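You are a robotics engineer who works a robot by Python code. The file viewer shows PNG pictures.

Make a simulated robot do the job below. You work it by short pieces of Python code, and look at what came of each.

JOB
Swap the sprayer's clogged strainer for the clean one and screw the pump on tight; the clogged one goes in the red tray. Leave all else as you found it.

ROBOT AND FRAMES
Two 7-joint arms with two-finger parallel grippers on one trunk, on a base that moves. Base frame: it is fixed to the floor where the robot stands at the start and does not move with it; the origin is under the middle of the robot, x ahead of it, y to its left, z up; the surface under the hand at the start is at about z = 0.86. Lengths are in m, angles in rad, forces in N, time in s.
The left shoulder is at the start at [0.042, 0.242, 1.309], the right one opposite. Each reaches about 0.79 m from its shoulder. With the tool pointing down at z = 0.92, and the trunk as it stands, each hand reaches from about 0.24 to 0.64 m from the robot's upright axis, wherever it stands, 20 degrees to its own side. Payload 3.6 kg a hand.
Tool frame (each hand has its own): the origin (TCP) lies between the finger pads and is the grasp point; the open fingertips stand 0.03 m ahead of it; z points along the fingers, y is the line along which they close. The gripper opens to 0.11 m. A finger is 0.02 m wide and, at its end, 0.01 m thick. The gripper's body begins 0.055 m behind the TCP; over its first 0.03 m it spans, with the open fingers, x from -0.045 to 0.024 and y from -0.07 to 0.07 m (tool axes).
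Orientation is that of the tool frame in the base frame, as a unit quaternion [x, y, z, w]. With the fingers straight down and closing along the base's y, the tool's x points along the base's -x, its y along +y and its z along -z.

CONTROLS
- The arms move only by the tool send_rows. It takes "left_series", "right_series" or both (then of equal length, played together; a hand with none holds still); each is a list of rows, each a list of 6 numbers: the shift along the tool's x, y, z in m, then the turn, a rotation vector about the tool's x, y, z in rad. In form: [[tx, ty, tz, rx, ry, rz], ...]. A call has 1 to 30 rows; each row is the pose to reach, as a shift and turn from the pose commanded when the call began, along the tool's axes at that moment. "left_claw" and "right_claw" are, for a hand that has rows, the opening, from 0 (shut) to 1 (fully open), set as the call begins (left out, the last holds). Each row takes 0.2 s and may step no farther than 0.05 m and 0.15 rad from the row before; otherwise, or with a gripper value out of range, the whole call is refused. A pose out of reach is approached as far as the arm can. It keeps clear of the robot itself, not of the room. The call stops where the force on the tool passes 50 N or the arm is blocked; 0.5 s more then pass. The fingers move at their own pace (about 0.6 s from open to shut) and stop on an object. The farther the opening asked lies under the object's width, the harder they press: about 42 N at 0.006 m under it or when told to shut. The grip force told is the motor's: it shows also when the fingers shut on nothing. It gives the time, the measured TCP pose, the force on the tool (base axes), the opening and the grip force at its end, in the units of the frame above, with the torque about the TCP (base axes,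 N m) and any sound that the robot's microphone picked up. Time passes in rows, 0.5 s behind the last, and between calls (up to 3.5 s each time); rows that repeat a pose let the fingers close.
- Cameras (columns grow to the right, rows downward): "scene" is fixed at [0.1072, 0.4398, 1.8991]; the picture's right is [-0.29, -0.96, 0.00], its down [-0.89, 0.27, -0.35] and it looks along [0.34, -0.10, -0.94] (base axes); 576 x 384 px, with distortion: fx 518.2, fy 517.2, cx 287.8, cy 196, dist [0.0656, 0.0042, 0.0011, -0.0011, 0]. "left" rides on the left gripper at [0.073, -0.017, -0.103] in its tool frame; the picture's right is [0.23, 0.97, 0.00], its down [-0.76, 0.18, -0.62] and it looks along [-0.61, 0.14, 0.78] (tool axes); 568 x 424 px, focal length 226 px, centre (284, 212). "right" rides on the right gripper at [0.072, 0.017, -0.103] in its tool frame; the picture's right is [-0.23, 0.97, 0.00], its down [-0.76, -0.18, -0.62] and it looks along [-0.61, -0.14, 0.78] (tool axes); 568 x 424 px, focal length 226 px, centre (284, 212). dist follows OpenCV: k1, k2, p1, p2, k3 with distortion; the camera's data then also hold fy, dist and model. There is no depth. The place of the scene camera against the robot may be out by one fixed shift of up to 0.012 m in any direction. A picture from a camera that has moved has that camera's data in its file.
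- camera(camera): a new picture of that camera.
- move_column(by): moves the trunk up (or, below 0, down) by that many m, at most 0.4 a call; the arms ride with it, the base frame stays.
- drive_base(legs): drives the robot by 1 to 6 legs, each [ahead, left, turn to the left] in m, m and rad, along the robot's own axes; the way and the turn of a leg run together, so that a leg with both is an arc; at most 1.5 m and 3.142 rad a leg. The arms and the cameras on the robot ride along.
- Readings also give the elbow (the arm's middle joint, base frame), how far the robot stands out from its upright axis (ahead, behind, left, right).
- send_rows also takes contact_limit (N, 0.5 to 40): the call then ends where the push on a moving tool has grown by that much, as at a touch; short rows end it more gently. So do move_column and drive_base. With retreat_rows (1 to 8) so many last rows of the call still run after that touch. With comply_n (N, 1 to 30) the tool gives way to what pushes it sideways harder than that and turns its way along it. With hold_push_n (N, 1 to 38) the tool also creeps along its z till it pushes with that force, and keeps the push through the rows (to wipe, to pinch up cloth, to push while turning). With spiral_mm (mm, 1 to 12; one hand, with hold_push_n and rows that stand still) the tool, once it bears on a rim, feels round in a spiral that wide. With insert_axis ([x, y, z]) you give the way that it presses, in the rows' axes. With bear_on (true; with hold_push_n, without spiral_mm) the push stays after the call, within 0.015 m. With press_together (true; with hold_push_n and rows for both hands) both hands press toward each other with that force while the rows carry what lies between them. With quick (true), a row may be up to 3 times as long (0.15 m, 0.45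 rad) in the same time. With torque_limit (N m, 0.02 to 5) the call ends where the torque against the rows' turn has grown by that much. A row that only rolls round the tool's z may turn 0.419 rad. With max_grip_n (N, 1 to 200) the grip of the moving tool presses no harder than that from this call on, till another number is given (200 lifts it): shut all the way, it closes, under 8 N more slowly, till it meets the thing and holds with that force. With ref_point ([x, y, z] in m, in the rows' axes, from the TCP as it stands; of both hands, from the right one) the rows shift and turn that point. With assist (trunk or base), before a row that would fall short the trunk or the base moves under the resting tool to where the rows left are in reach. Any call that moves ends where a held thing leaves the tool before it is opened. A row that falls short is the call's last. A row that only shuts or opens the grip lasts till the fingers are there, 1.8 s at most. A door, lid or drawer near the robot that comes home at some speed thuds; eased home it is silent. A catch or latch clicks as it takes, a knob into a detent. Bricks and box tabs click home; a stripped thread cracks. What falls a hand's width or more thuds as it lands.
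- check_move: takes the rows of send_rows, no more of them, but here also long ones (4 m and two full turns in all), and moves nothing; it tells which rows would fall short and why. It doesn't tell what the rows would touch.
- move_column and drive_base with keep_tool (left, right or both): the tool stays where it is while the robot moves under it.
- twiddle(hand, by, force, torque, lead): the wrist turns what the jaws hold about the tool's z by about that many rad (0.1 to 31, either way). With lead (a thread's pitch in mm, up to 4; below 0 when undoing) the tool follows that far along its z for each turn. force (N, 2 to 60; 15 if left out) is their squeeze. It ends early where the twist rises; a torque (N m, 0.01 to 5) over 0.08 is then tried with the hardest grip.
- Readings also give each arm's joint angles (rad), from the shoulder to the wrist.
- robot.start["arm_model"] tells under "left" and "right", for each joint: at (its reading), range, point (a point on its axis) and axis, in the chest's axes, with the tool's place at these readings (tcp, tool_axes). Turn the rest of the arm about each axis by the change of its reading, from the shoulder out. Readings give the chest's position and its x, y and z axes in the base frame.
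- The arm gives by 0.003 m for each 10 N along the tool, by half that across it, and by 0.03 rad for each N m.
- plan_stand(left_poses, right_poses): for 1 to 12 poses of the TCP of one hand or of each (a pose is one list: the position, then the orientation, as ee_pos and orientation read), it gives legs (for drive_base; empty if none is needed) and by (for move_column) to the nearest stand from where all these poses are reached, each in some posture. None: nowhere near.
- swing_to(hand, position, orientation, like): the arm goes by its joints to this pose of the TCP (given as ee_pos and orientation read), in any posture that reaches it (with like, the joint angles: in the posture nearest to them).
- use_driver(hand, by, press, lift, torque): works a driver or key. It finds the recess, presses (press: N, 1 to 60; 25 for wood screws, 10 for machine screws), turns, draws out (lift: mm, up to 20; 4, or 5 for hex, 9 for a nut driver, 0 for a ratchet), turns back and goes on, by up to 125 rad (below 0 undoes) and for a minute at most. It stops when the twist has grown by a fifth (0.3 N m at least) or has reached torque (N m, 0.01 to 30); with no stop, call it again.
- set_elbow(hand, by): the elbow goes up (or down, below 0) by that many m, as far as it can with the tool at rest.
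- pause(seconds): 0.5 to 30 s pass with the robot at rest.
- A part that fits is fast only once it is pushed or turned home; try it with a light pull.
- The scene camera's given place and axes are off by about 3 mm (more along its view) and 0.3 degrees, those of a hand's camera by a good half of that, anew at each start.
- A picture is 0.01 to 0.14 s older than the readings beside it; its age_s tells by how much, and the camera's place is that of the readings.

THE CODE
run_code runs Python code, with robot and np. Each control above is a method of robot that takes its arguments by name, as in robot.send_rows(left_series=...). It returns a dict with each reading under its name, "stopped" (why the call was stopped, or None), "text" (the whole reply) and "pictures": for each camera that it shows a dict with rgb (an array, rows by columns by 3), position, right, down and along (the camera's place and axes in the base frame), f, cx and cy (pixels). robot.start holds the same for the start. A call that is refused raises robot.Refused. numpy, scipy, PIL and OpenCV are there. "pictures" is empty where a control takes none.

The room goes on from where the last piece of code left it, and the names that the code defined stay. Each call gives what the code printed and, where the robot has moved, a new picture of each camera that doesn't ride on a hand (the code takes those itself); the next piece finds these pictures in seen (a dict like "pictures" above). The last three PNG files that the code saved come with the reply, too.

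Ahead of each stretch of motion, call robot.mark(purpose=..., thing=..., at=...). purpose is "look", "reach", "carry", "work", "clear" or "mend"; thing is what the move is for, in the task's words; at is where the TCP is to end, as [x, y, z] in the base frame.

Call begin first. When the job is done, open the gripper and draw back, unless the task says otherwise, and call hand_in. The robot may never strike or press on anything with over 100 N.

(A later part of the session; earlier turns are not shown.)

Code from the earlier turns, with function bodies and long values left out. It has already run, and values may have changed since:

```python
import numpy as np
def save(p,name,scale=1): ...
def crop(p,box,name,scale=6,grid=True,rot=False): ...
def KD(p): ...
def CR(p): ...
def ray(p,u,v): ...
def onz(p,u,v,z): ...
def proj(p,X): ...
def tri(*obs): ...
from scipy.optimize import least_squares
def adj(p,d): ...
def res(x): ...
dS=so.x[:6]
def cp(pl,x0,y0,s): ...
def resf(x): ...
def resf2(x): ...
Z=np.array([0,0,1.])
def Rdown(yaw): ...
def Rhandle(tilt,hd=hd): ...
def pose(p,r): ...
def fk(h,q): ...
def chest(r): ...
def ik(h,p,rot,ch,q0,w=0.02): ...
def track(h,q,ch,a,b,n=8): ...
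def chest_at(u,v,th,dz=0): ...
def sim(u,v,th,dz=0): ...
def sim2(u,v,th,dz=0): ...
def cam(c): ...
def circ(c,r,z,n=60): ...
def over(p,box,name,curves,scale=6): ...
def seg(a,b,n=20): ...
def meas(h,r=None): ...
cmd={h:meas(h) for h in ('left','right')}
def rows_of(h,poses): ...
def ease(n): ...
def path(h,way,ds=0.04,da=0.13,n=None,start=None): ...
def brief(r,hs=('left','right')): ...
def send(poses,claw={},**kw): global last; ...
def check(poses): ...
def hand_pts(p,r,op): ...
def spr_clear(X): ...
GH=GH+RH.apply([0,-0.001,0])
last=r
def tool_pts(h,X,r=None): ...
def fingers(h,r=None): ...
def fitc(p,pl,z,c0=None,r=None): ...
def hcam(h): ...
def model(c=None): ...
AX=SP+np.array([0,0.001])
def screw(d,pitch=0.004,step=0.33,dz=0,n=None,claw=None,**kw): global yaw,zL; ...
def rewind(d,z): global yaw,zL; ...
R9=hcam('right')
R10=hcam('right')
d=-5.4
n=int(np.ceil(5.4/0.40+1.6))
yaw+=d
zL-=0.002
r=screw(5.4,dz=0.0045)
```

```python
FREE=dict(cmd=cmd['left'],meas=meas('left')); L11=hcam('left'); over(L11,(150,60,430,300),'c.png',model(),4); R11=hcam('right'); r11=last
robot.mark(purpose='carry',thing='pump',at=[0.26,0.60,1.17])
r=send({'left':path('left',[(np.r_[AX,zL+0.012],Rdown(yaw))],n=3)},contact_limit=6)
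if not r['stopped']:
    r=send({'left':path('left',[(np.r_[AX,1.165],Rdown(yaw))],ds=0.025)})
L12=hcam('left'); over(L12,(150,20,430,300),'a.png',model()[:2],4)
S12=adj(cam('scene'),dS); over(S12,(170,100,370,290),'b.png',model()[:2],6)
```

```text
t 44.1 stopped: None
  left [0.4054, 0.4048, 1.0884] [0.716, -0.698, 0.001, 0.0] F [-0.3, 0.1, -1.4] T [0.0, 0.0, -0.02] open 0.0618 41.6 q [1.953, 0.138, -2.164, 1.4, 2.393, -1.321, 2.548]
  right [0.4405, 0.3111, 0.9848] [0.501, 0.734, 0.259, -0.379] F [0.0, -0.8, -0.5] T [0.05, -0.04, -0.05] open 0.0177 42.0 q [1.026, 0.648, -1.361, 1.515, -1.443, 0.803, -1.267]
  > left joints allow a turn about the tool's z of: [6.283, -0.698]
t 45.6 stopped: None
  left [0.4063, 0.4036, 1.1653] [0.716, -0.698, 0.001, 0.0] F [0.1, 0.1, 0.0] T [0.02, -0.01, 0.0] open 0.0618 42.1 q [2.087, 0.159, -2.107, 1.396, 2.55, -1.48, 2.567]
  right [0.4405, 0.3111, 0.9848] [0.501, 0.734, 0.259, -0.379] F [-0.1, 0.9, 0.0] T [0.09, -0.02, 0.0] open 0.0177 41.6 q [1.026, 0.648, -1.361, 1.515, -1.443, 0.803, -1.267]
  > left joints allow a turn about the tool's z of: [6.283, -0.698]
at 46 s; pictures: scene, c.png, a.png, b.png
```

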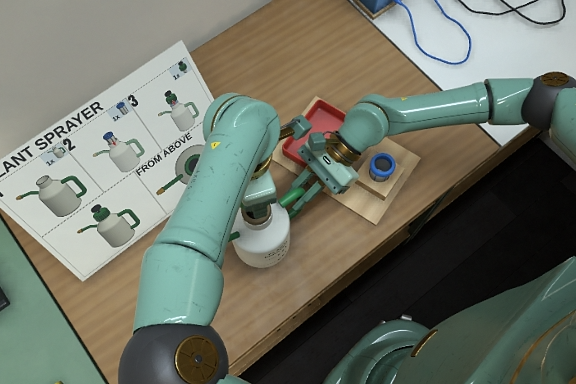

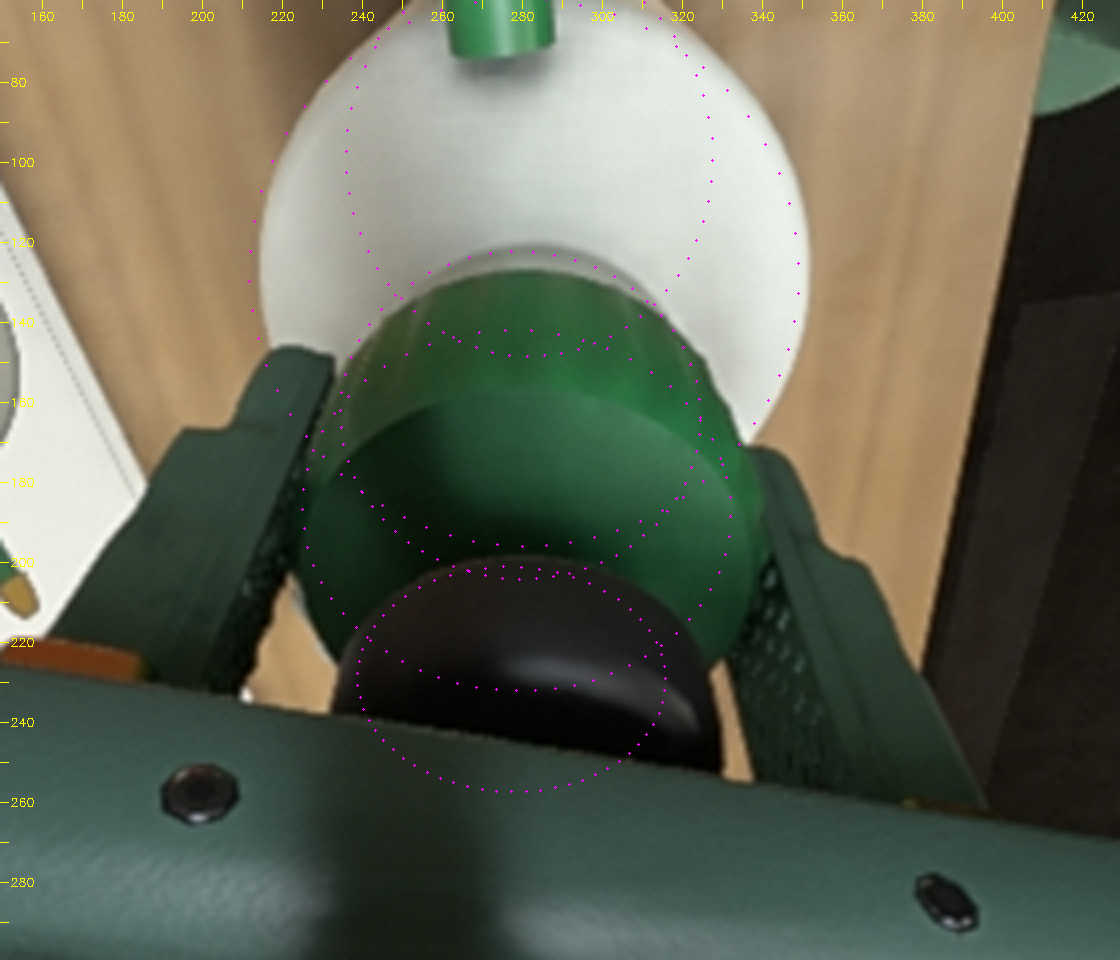

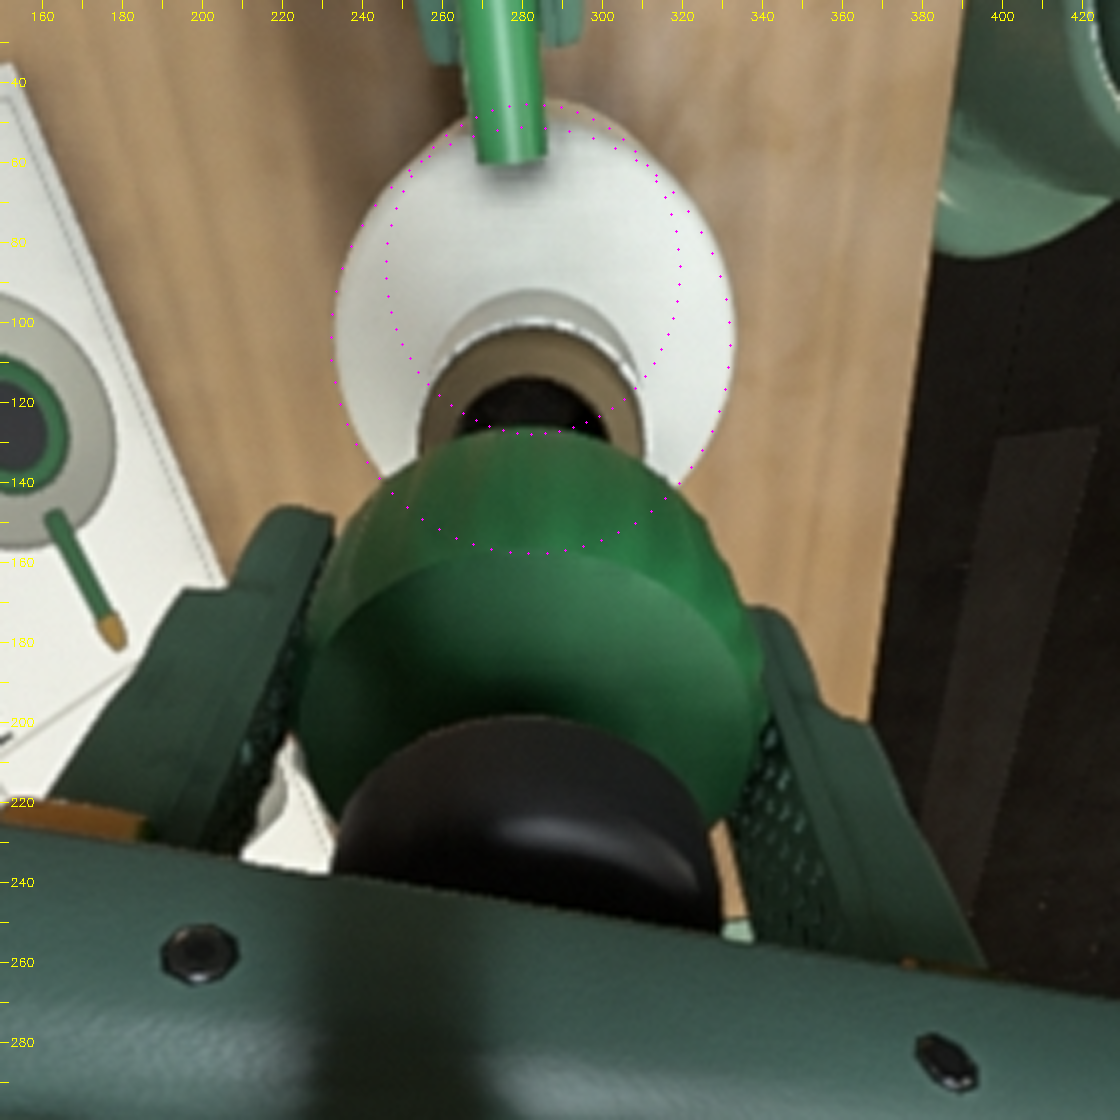

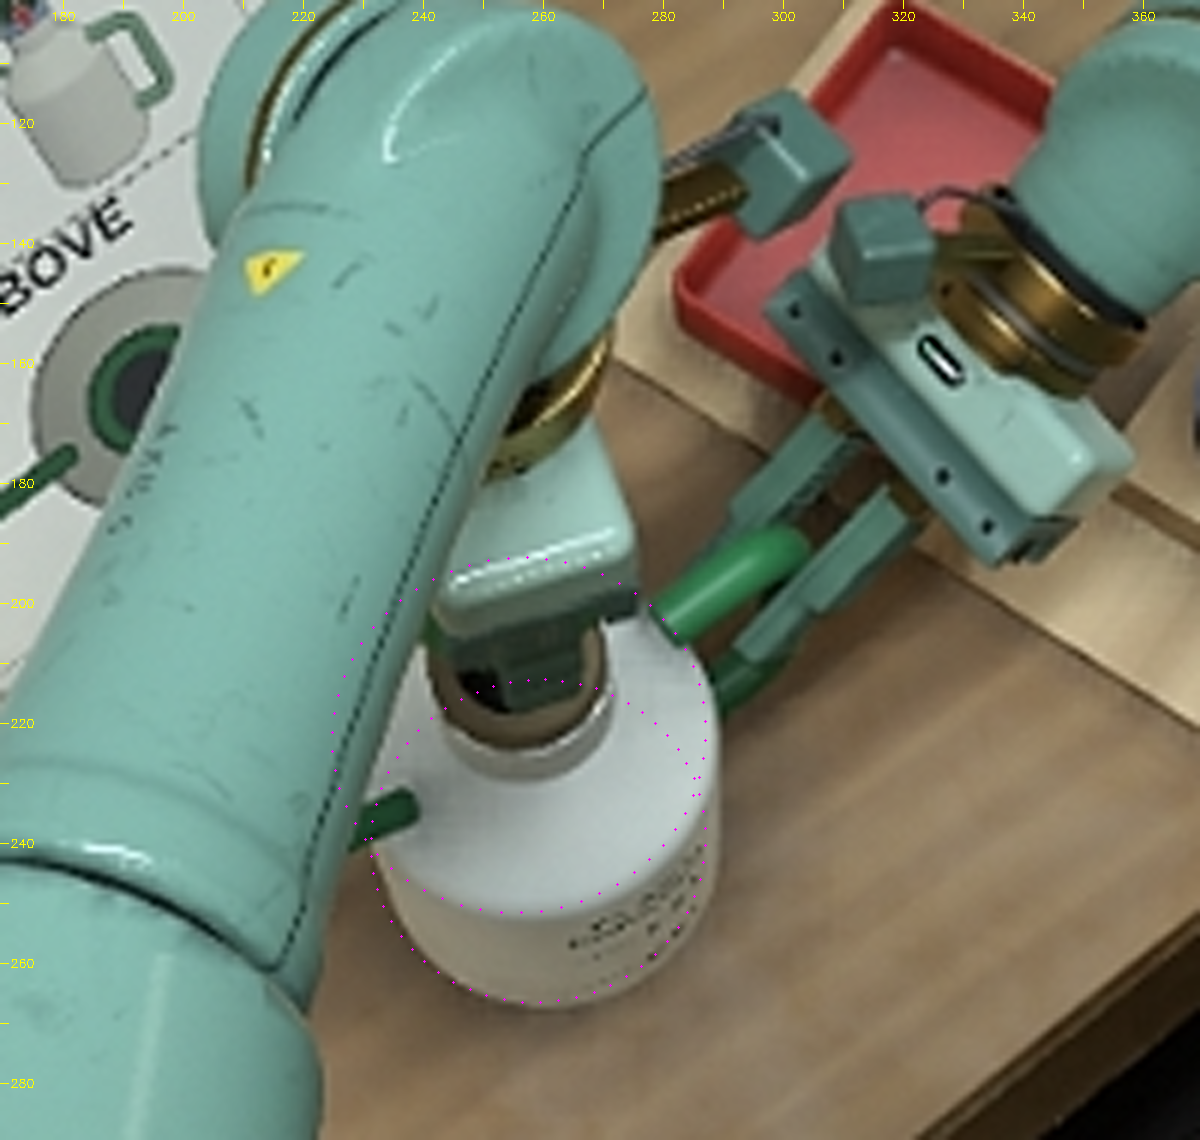

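```python
print('rim L',[fitc(L12,cp([(420,450),(428,395),(465,347),(530,325),(595,345),(635,395),(645,450)],150,20,4),z) for z in (1.055,1.065)])
print('rim S',[fitc(S12,cp([(429,660),(440,710),(480,742),(520,748),(570,730),(600,695),(605,660)],170,100,6),z) for z in (1.055,1.065)])
RD=Rhandle(np.pi/2)
PARK=(np.array([0.22,0.58,1.16]),Rdown(0.35))
robot.mark(purpose='clear',thing="sprayer's handle",at=list(map(float,GH)))
r=send({'right':[cmd['right']]},{'right':0.66})
pl=path('left',[PARK],ds=0.04,da=0.14); 
pr=path('right',[([0.447,0.295,1.05],Rhandle(0.9)),([0.435,0.325,1.115],Rhandle(1.3)),([0.405,0.402,1.125],RD)],ds=0.02,da=0.08)
n=max(len(pl),len(pr)); print(len(pl),len(pr)); pl+= [pl[-1]]*(n-len(pl)); pr+=[pr[-1]]*(n-len(pr))
print([round(float(np.min(np.linalg.norm(hand_pts(*a,.06)[:,None]-hand_pts(*b,.07)[None],axis=2))),3) for a,b in zip(pl,pr)])
check({'left':pl,'right':pr})
```

```text
rim L [(array([0.4051, 0.4022, 0.0263]), 0.0002), (array([0.4059, 0.3989, 0.0251]), 0.0002)]
rim S [(array([0.4033, 0.4005, 0.0257]), 0.0003), (array([0.3998, 0.4009, 0.0254]), 0.0003)]
t 46.4 stopped: None
  left [0.4061, 0.4034, 1.165] [0.716, -0.698, 0.001, 0.0] F [0.0, 0.1, -0.5] T [-0.02, 0.02, -0.02] open 0.0618 42.7 q [2.086, 0.159, -2.107, 1.396, 2.55, -1.48, 2.567]
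  right [0.4403, 0.3094, 0.9839] [0.501, 0.733, 0.261, -0.378] F [0.3, 0.6, 0.0] T [0.0, -0.02, 0.02] open 0.0725 0.0 q [1.025, 0.648, -1.36, 1.517, -1.442, 0.803, -1.269]
  > left_mean force: [0.18, -0.18, -0.97]
  > right_mean force: [-0.11, 0.03, -0.03]
  > right joints allow a turn about the tool's z of: [5.585, -1.745]
11 15
[0.117, 0.126, 0.122, 0.124, 0.132, 0.144, 0.158, 0.172, 0.175, 0.176, 0.167, 0.145, 0.121, 0.102, 0.093]
every row is in reach
at 46 s; pictures: scene
```

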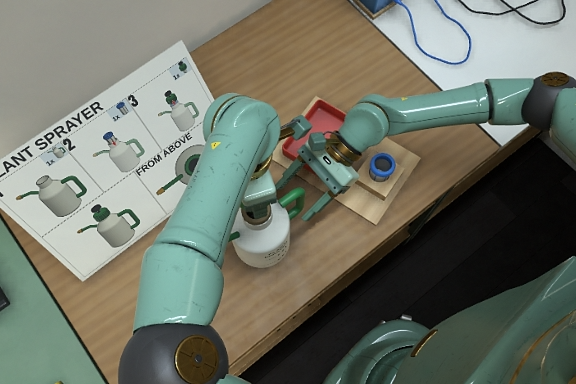

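```python
robot.mark(purpose='reach',thing='clogged strainer',at=[0.405,0.402,1.078])
r=send({'left':pl,'right':pr})
R13=hcam('right');L13=hcam('left');S13=adj(cam('scene'),dS)
SP=np.array([0.4045,0.4018])
def mneck(c=None,zt=1.055):
    c=SP if c is None else c
    return [circ(c,.058,.8668),circ(c,.058,.9868),circ(c,.026,zt),circ(c,.026,zt-.009)]
over(R13,(190,40,390,220),'a.png',mneck()+fingers('right'),6)
u,v=proj(L13,[*SP,1.04])[0].astype(int); print(u,v); bL=(max(u-60,0),v-50,max(u-60,0)+120,v+50)
over(L13,bL,'b.png',mneck(),10)
over(S13,(215,175,305,275),'c.png',mneck(),10)
```

```text
t 50.7 stopped: None
  left [0.22, 0.5799, 1.1617] [-0.176, 0.984, 0.0, -0.002] F [-0.2, -0.9, -0.9] T [0.0, -0.04, 0.03] open 0.0618 42.0 q [2.084, 1.014, -1.99, 1.988, 2.32, -1.754, 1.325]
  right [0.4053, 0.3985, 1.1257] [0.563, 0.826, 0.001, -0.001] F [0.4, 0.1, -0.8] T [-0.03, -0.05, 0.01] open 0.0725 0.1 q [1.796, -0.005, -1.806, 1.185, -1.841, 1.698, -0.831]
  > left joints allow a turn about the tool's z of: [5.061, -1.92]
  > right joints allow a turn about the tool's z of: [4.189, -2.094]
61 180
at 51 s; pictures: scene, a.png, b.png, c.png
```

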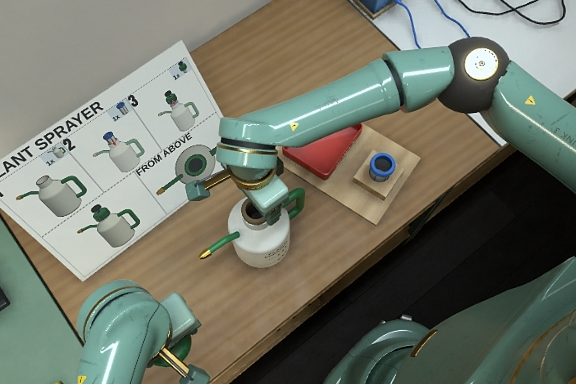

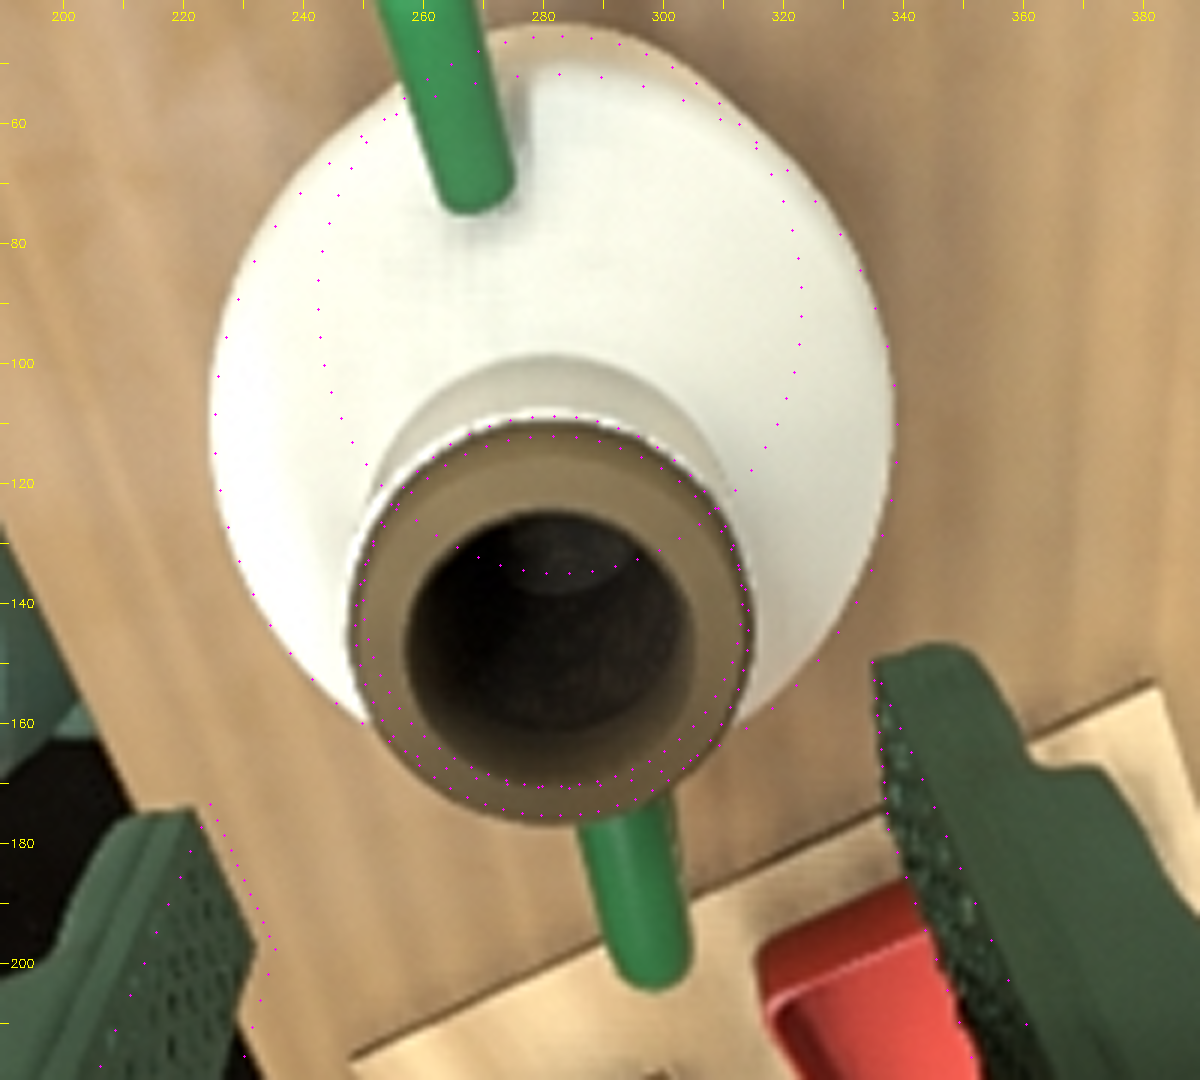

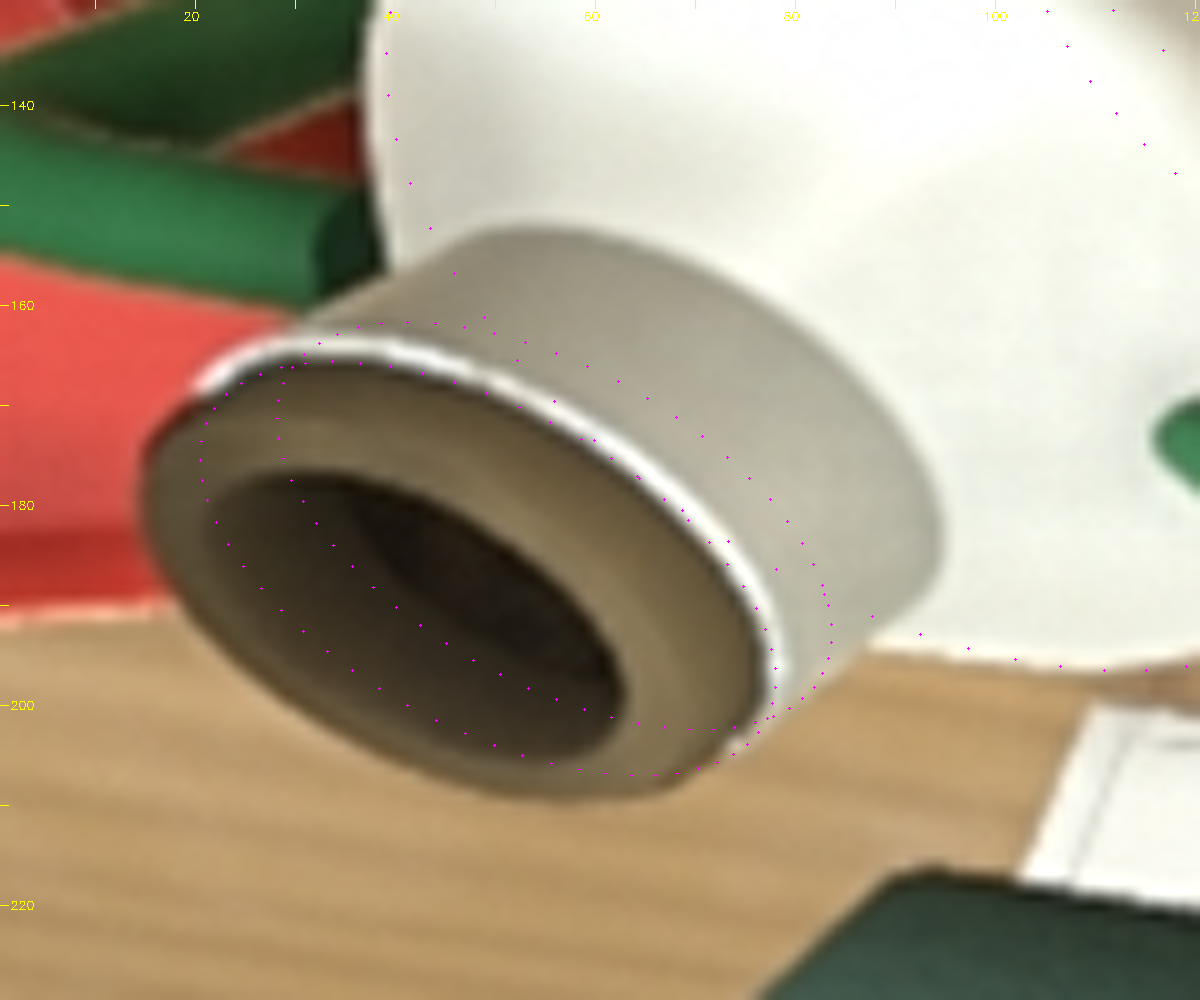

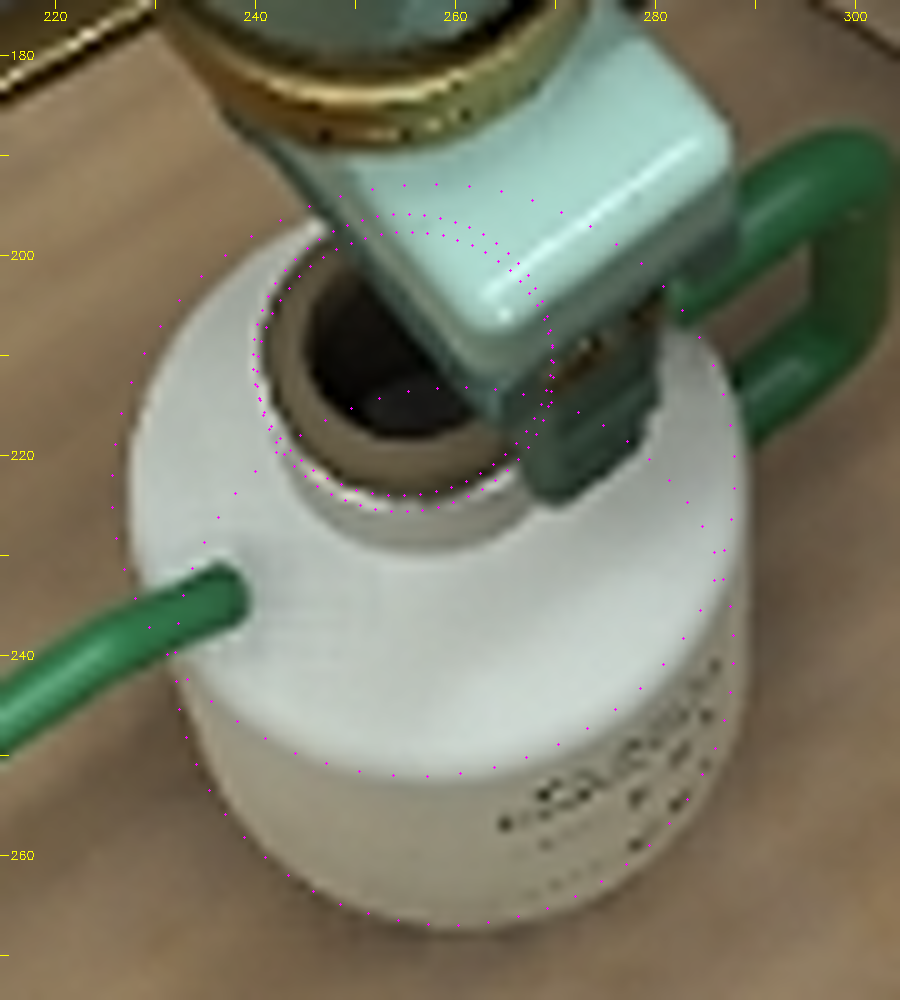

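```python
def fitm(obs,x0):
    def f(x): return [ (np.linalg.norm(onz(p,u,v,x[2])[:2]-x[:2])-x[3])*1000 for p,pl in obs for u,v in pl]
    s=least_squares(f,x0); return s.x,np.round(s.fun,1)
inR=cp([(404,650),(440,560),(550,509),(655,555),(696,650),(655,745),(550,786),(445,745)],190,40,6)
inL=cp([(203,520),(235,482),(310,471),(420,497),(530,560),(600,630),(627,695),(600,748),(530,763),(420,735),(310,672),(230,590)],bL[0],bL[1],10)
inS=cp([(307,345),(320,295),(330,405),(400,439),(450,425)],215,175,10)
print('inner top R+L',fitm([(R13,inR),(L13,inL)],[.405,.4,1.06,.018]))
print('inner top all',fitm([(R13,inR),(L13,inL),(S13,inS)],[.405,.4,1.06,.018]))
wL=cp([(195,388),(245,348),(320,334),(420,345),(520,385),(620,445),(710,520),(770,605),(788,680),(745,755)],bL[0],bL[1],10)
rbL=cp([(235,385),(320,360),(420,372),(520,410),(620,470),(700,542),(755,620),(768,685)],bL[0],bL[1],10)
nbL=cp([(470,238),(540,225),(650,245),(760,297),(860,375),(925,470),(943,545)],bL[0],bL[1],10)
c=fitm([(R13,inR),(L13,inL)],[.405,.4,1.06,.018])[0]
for nm,pl_ in (('neck top',wL),('rim bottom',rbL),('neck base',nbL)):
    s=least_squares(lambda x:[(np.linalg.norm(onz(L13,u,v,x[0])[:2]-c[:2])-x[1])*1000 for u,v in pl_],[1.05,.026]); print(nm,s.x,np.round(s.fun,1))
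over(L13,(0,100,200,300),'a.png',fingers('right'),5)
crop(R13,(0,0,568,424),'b.png',2)
```

```text
inner top R+L (array([0.4038, 0.4023, 1.0642, 0.0181]), array([-0. ,  0.5,  1.5,  1.3,  0.9, -0.2, -1.2, -0.7,  1.4,  1. ,  0.3, -0.3, -0.8, -0.9, -0.7, -0.6, -0.4, -0.7, -0.5,  0.3]))
inner top all (array([0.4039, 0.4018, 1.0639, 0.0179]), array([ 0.3,  1.1,  2.1,  1.8,  1.1, -0.3, -1.4, -0.8,  1.2,  0.8,  0.1, -0.4, -0.7, -0.6, -0.2,  0.1,  0.3, -0.2, -0.3,  0.3, -1.8, -1.7, -1.1,
        0.2,  0. ]))
neck top [1.0551 0.0279] [ 0.4  0.7  0.9  1.2  0.5 -0.1 -0.3 -0.8 -1.1 -1.3]
rim bottom [1.0564 0.0262] [-0.1  0.4  0.6  0.3  0.  -0.3 -0.3 -0.6]
neck base [1.0287 0.0281] [ 0.2  0.7  0.8  0.5  0.2 -0.9 -1.5]
at 51 s; pictures: a.png, b.png
```

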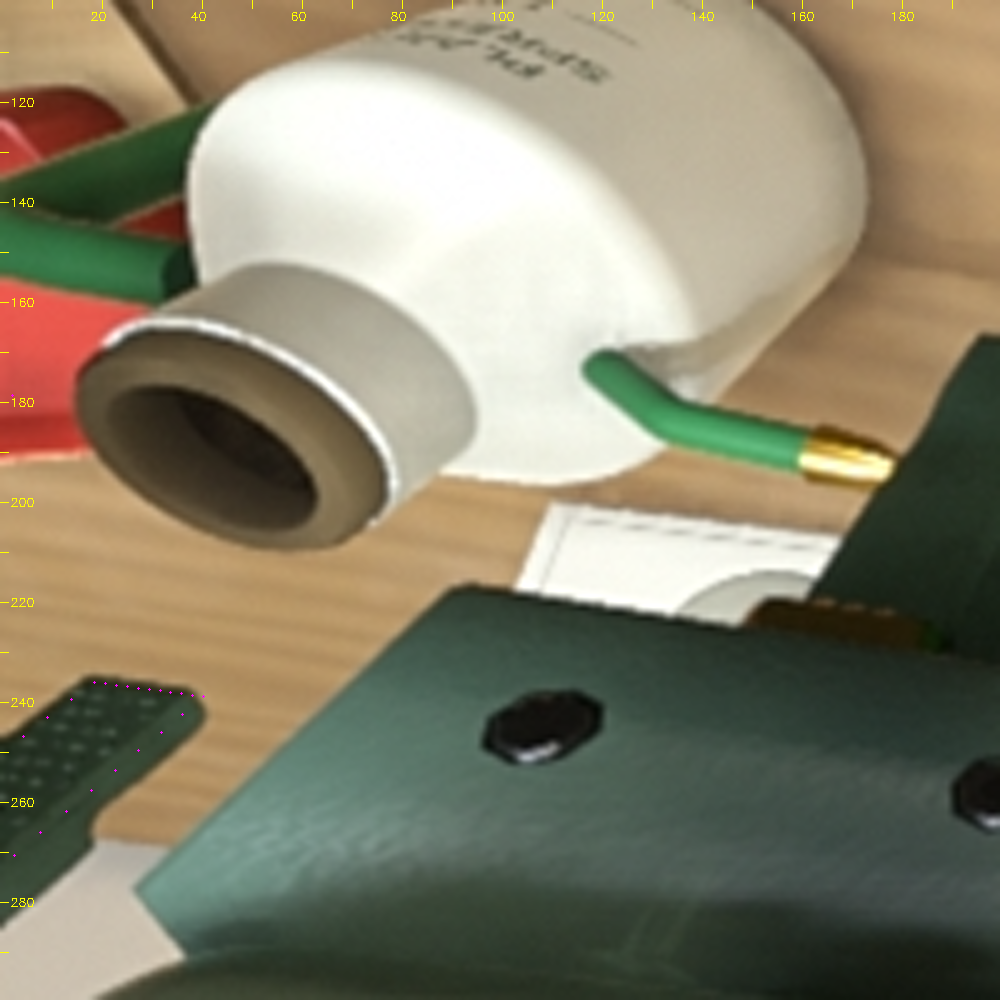

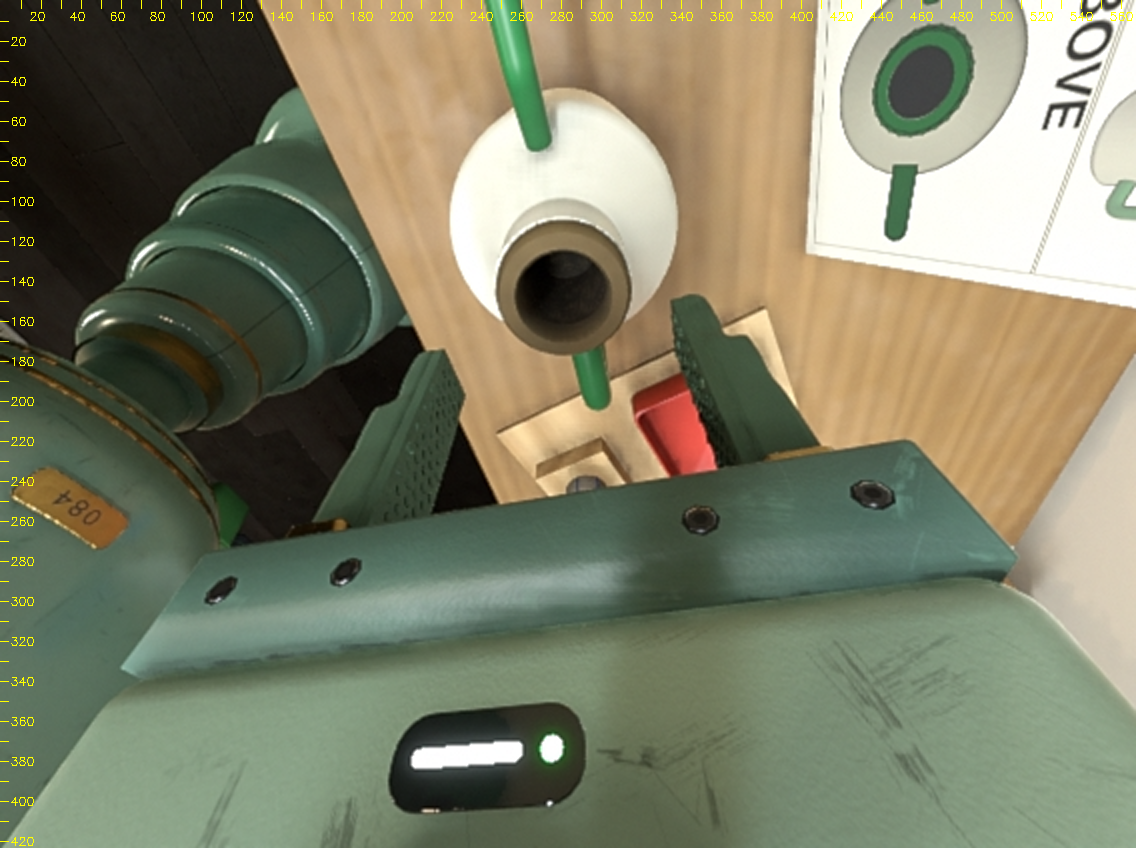

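```python
print([fitc(R13,inR,z) for z in (1.062,1.064,1.066)])
SP=np.array([0.4042,0.4015])
r=send({'right':path('right',[([0.4042,0.4025,1.0878],RD)],ds=0.02)})
R14=hcam('right');L14=hcam('left')
def mneck(c=None):
    c=SP if c is None else c
    return [circ(c,.0275,1.0555),circ(c,.018,1.0642)]
over(R14,(190,80,390,240),'a.png',mneck()+fingers('right'),6)
over(L14,(0,140,120,250),'b.png',mneck()+fingers('right'),9)
```

```text
[(array([0.4042, 0.4026, 0.0186]), 0.0002), (array([0.4041, 0.4035, 0.0183]), 0.0002), (array([0.404 , 0.4043, 0.0181]), 0.0002)]
t 52.0 stopped: None
  left [0.2199, 0.5801, 1.1617] [-0.176, 0.984, 0.0, -0.002] F [0.4, -0.4, -0.9] T [-0.03, -0.01, -0.02] open 0.0618 42.3 q [2.084, 1.014, -1.99, 1.988, 2.32, -1.754, 1.325]
  right [0.405, 0.399, 1.0871] [0.563, 0.826, 0.0, -0.001] F [0.0, -0.8, -0.2] T [0.0, -0.01, 0.0] open 0.0725 0.1 q [1.726, -0.012, -1.831, 1.173, -1.868, 1.635, -0.801]
  > right joints allow a turn about the tool's z of: [4.189, -2.094]
at 52 s; pictures: scene, a.png, b.png
```

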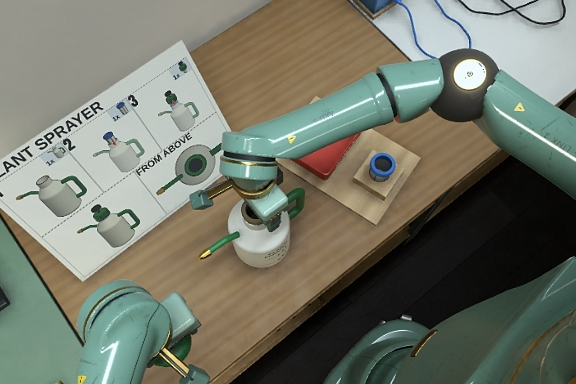

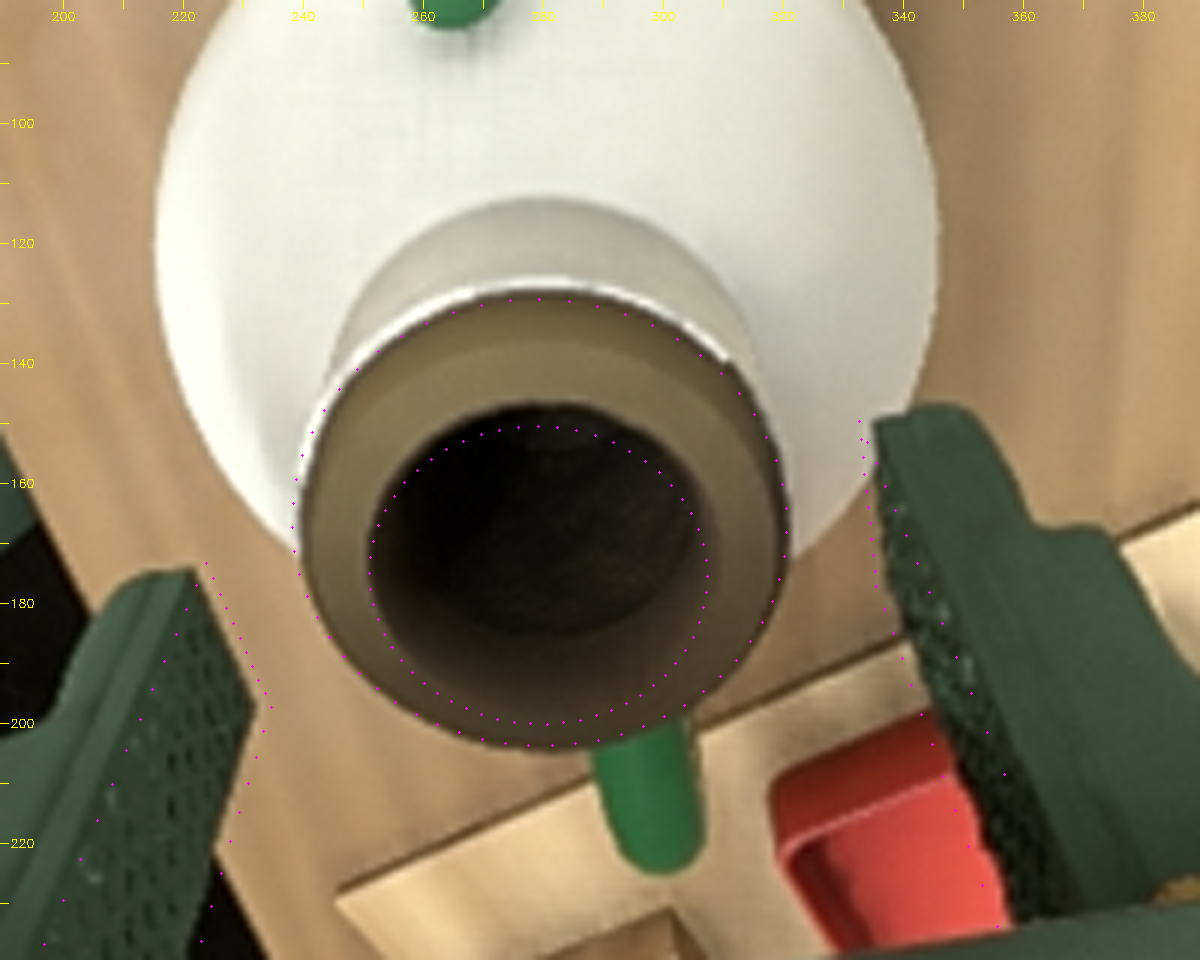

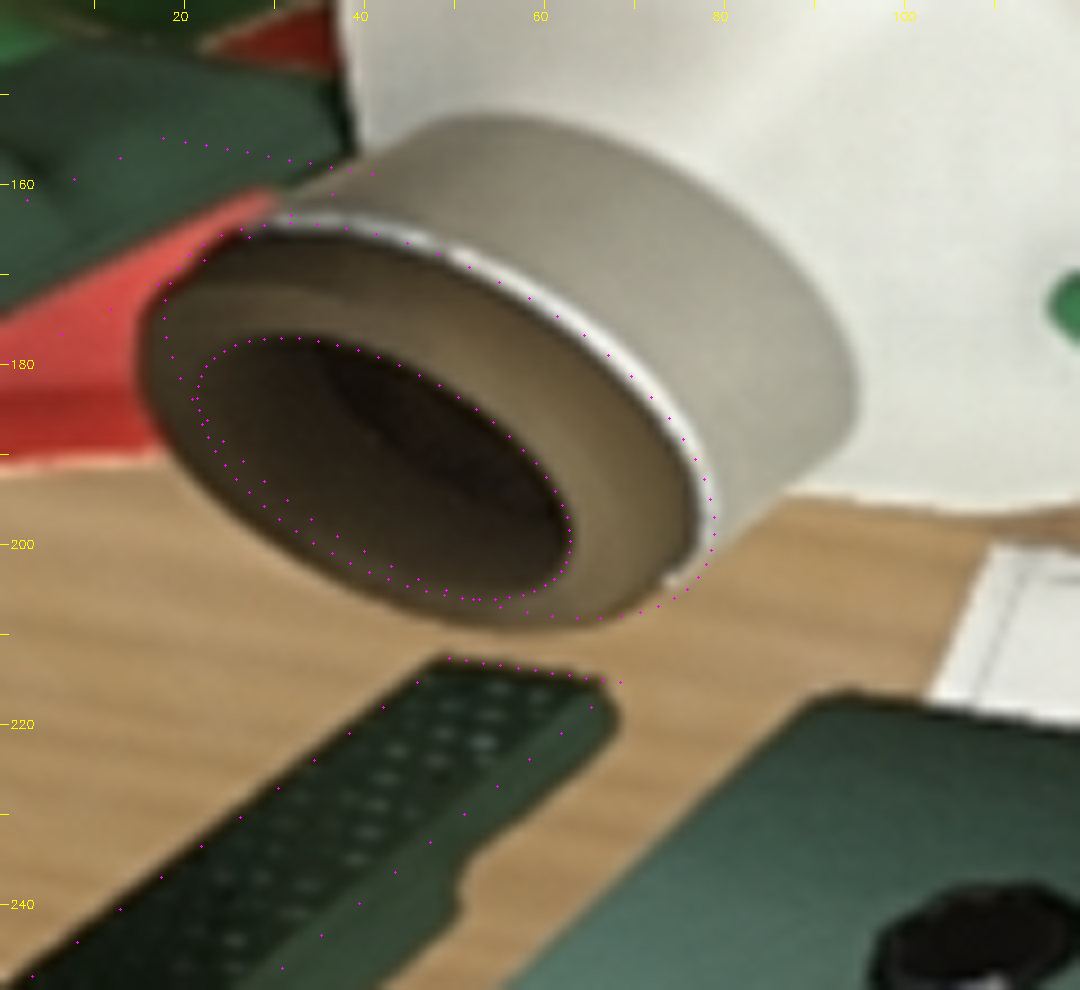

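```python
r=send({'right':[(np.array([0.4033,0.4065,1.0878]),RD)]},{'right':0},max_grip_n=15)
R15=hcam('right');L15=hcam('left')
over(R15,(190,80,390,240),'a.png',mneck()+fingers('right'),6)
over(L15,(0,140,120,250),'b.png',mneck()+fingers('right'),9)
```

```text
t 53.2 stopped: None
  left [0.2199, 0.5801, 1.1616] [-0.176, 0.984, 0.0, -0.002] F [-0.7, -0.2, -0.5] T [0.01, -0.02, 0.0] open 0.0618 42.1 q [2.084, 1.014, -1.99, 1.988, 2.32, -1.754, 1.325]
  right [0.4043, 0.4043, 1.0887] [0.563, 0.826, -0.002, -0.001] F [-1.0, 0.3, 0.7] T [0.02, 0.01, 0.0] open 0.0542 0.1 q [1.724, -0.033, -1.831, 1.143, -1.862, 1.642, -0.815]
  > right joints allow a turn about the tool's z of: [4.189, -2.094]
at 54 s; pictures: scene, a.png, b.png
```

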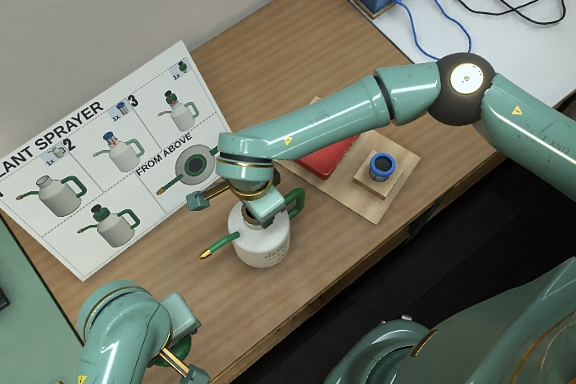

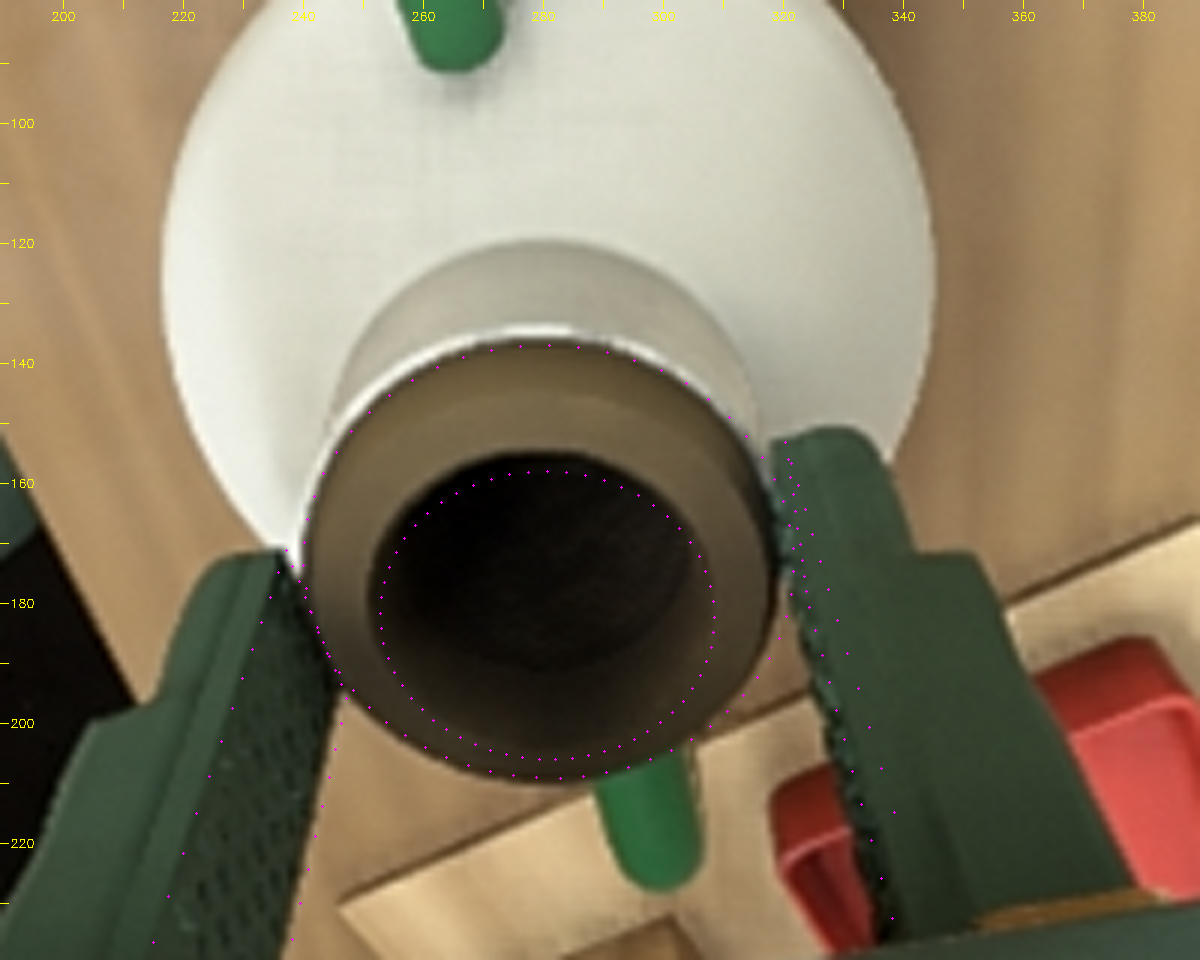

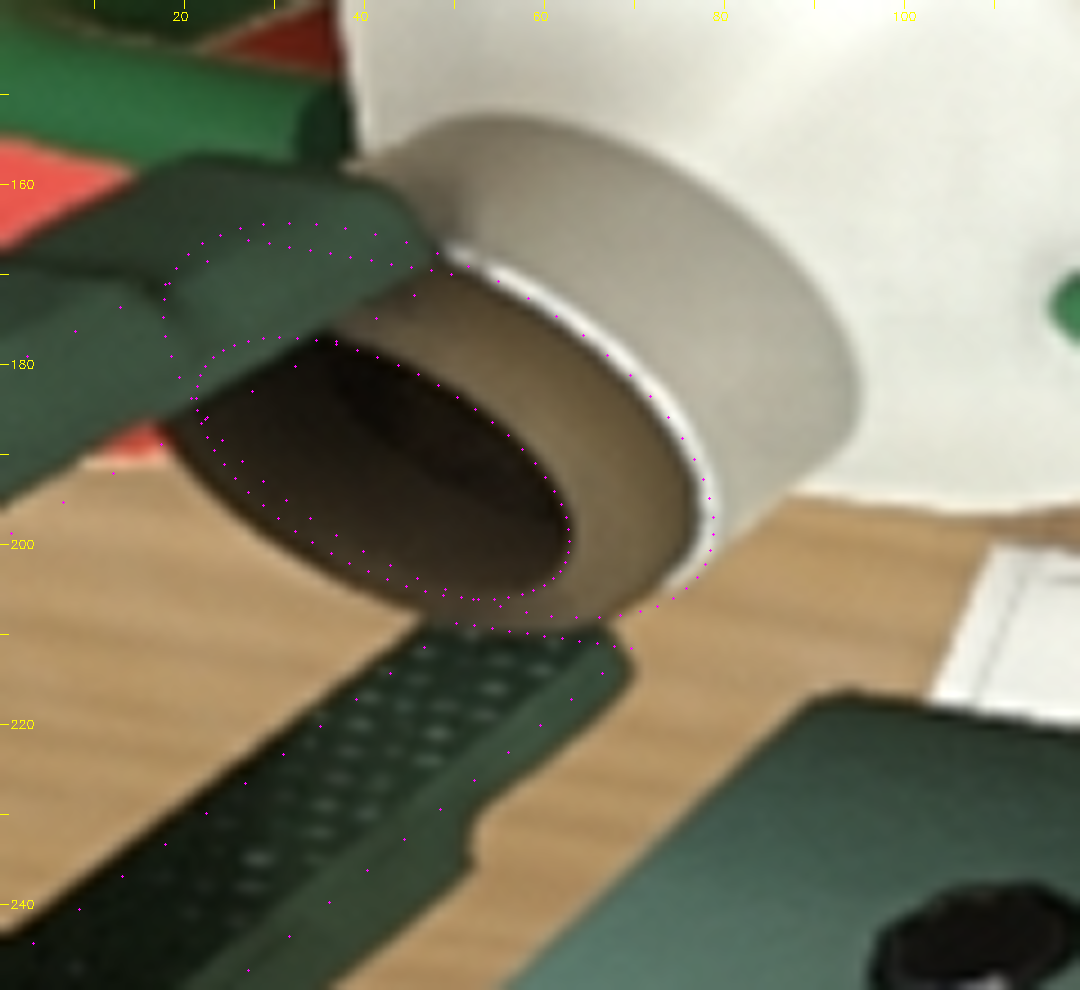

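```python
r=robot.pause(seconds=0.5); last=r; brief(r,('right',))
SEAT=dict(cmd=cmd['right'],meas=meas('right'),pic=hcam('right'),op=r['right_opening'])
if r['right_grip_force']>8 and r['right_opening']>0.045:
    robot.mark(purpose='carry',thing='clogged strainer',at=[0.575,0.21,0.95])
    p0=cmd['right'][0]
    r=send({'right':path('right',[(p0+Z*0.03,RD)],n=4)},contact_limit=3)
    R16=hcam('right');L16=hcam('left')
    over(R16,(190,40,390,240),'a.png',mneck()+fingers('right'),5)
    over(L16,(0,120,140,280),'b.png',mneck()+fingers('right'),7)
```

```text
t 54.1 stopped: None
  right [0.4049, 0.4044, 1.0885] [0.563, 0.826, -0.003, -0.002] F [-0.8, -0.2, 0.1] T [0.01, -0.01, 0.01] open 0.0501 12.6 q [1.724, -0.035, -1.833, 1.136, -1.859, 1.644, -0.82]
  > left_mean force: [-0.16, -0.14, -0.47]
  > right_mean force: [0.38, 0.15, 0.13]
t 55.7 stopped: None
  left [0.2199, 0.5799, 1.1617] [-0.176, 0.984, 0.0, -0.002] F [0.4, 0.6, -0.7] T [-0.01, 0.01, -0.01] open 0.0618 42.4 q [2.084, 1.014, -1.99, 1.988, 2.32, -1.754, 1.325]
  right [0.4041, 0.4045, 1.118] [0.563, 0.826, -0.003, -0.002] F [-0.2, 0.5, -0.6] T [0.04, 0.01, -0.02] open 0.0501 12.7 q [1.782, -0.031, -1.817, 1.145, -1.836, 1.691, -0.841]
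  > right joints allow a turn about the tool's z of: [4.189, -2.094]
at 56 s; pictures: scene, a.png, b.png
```

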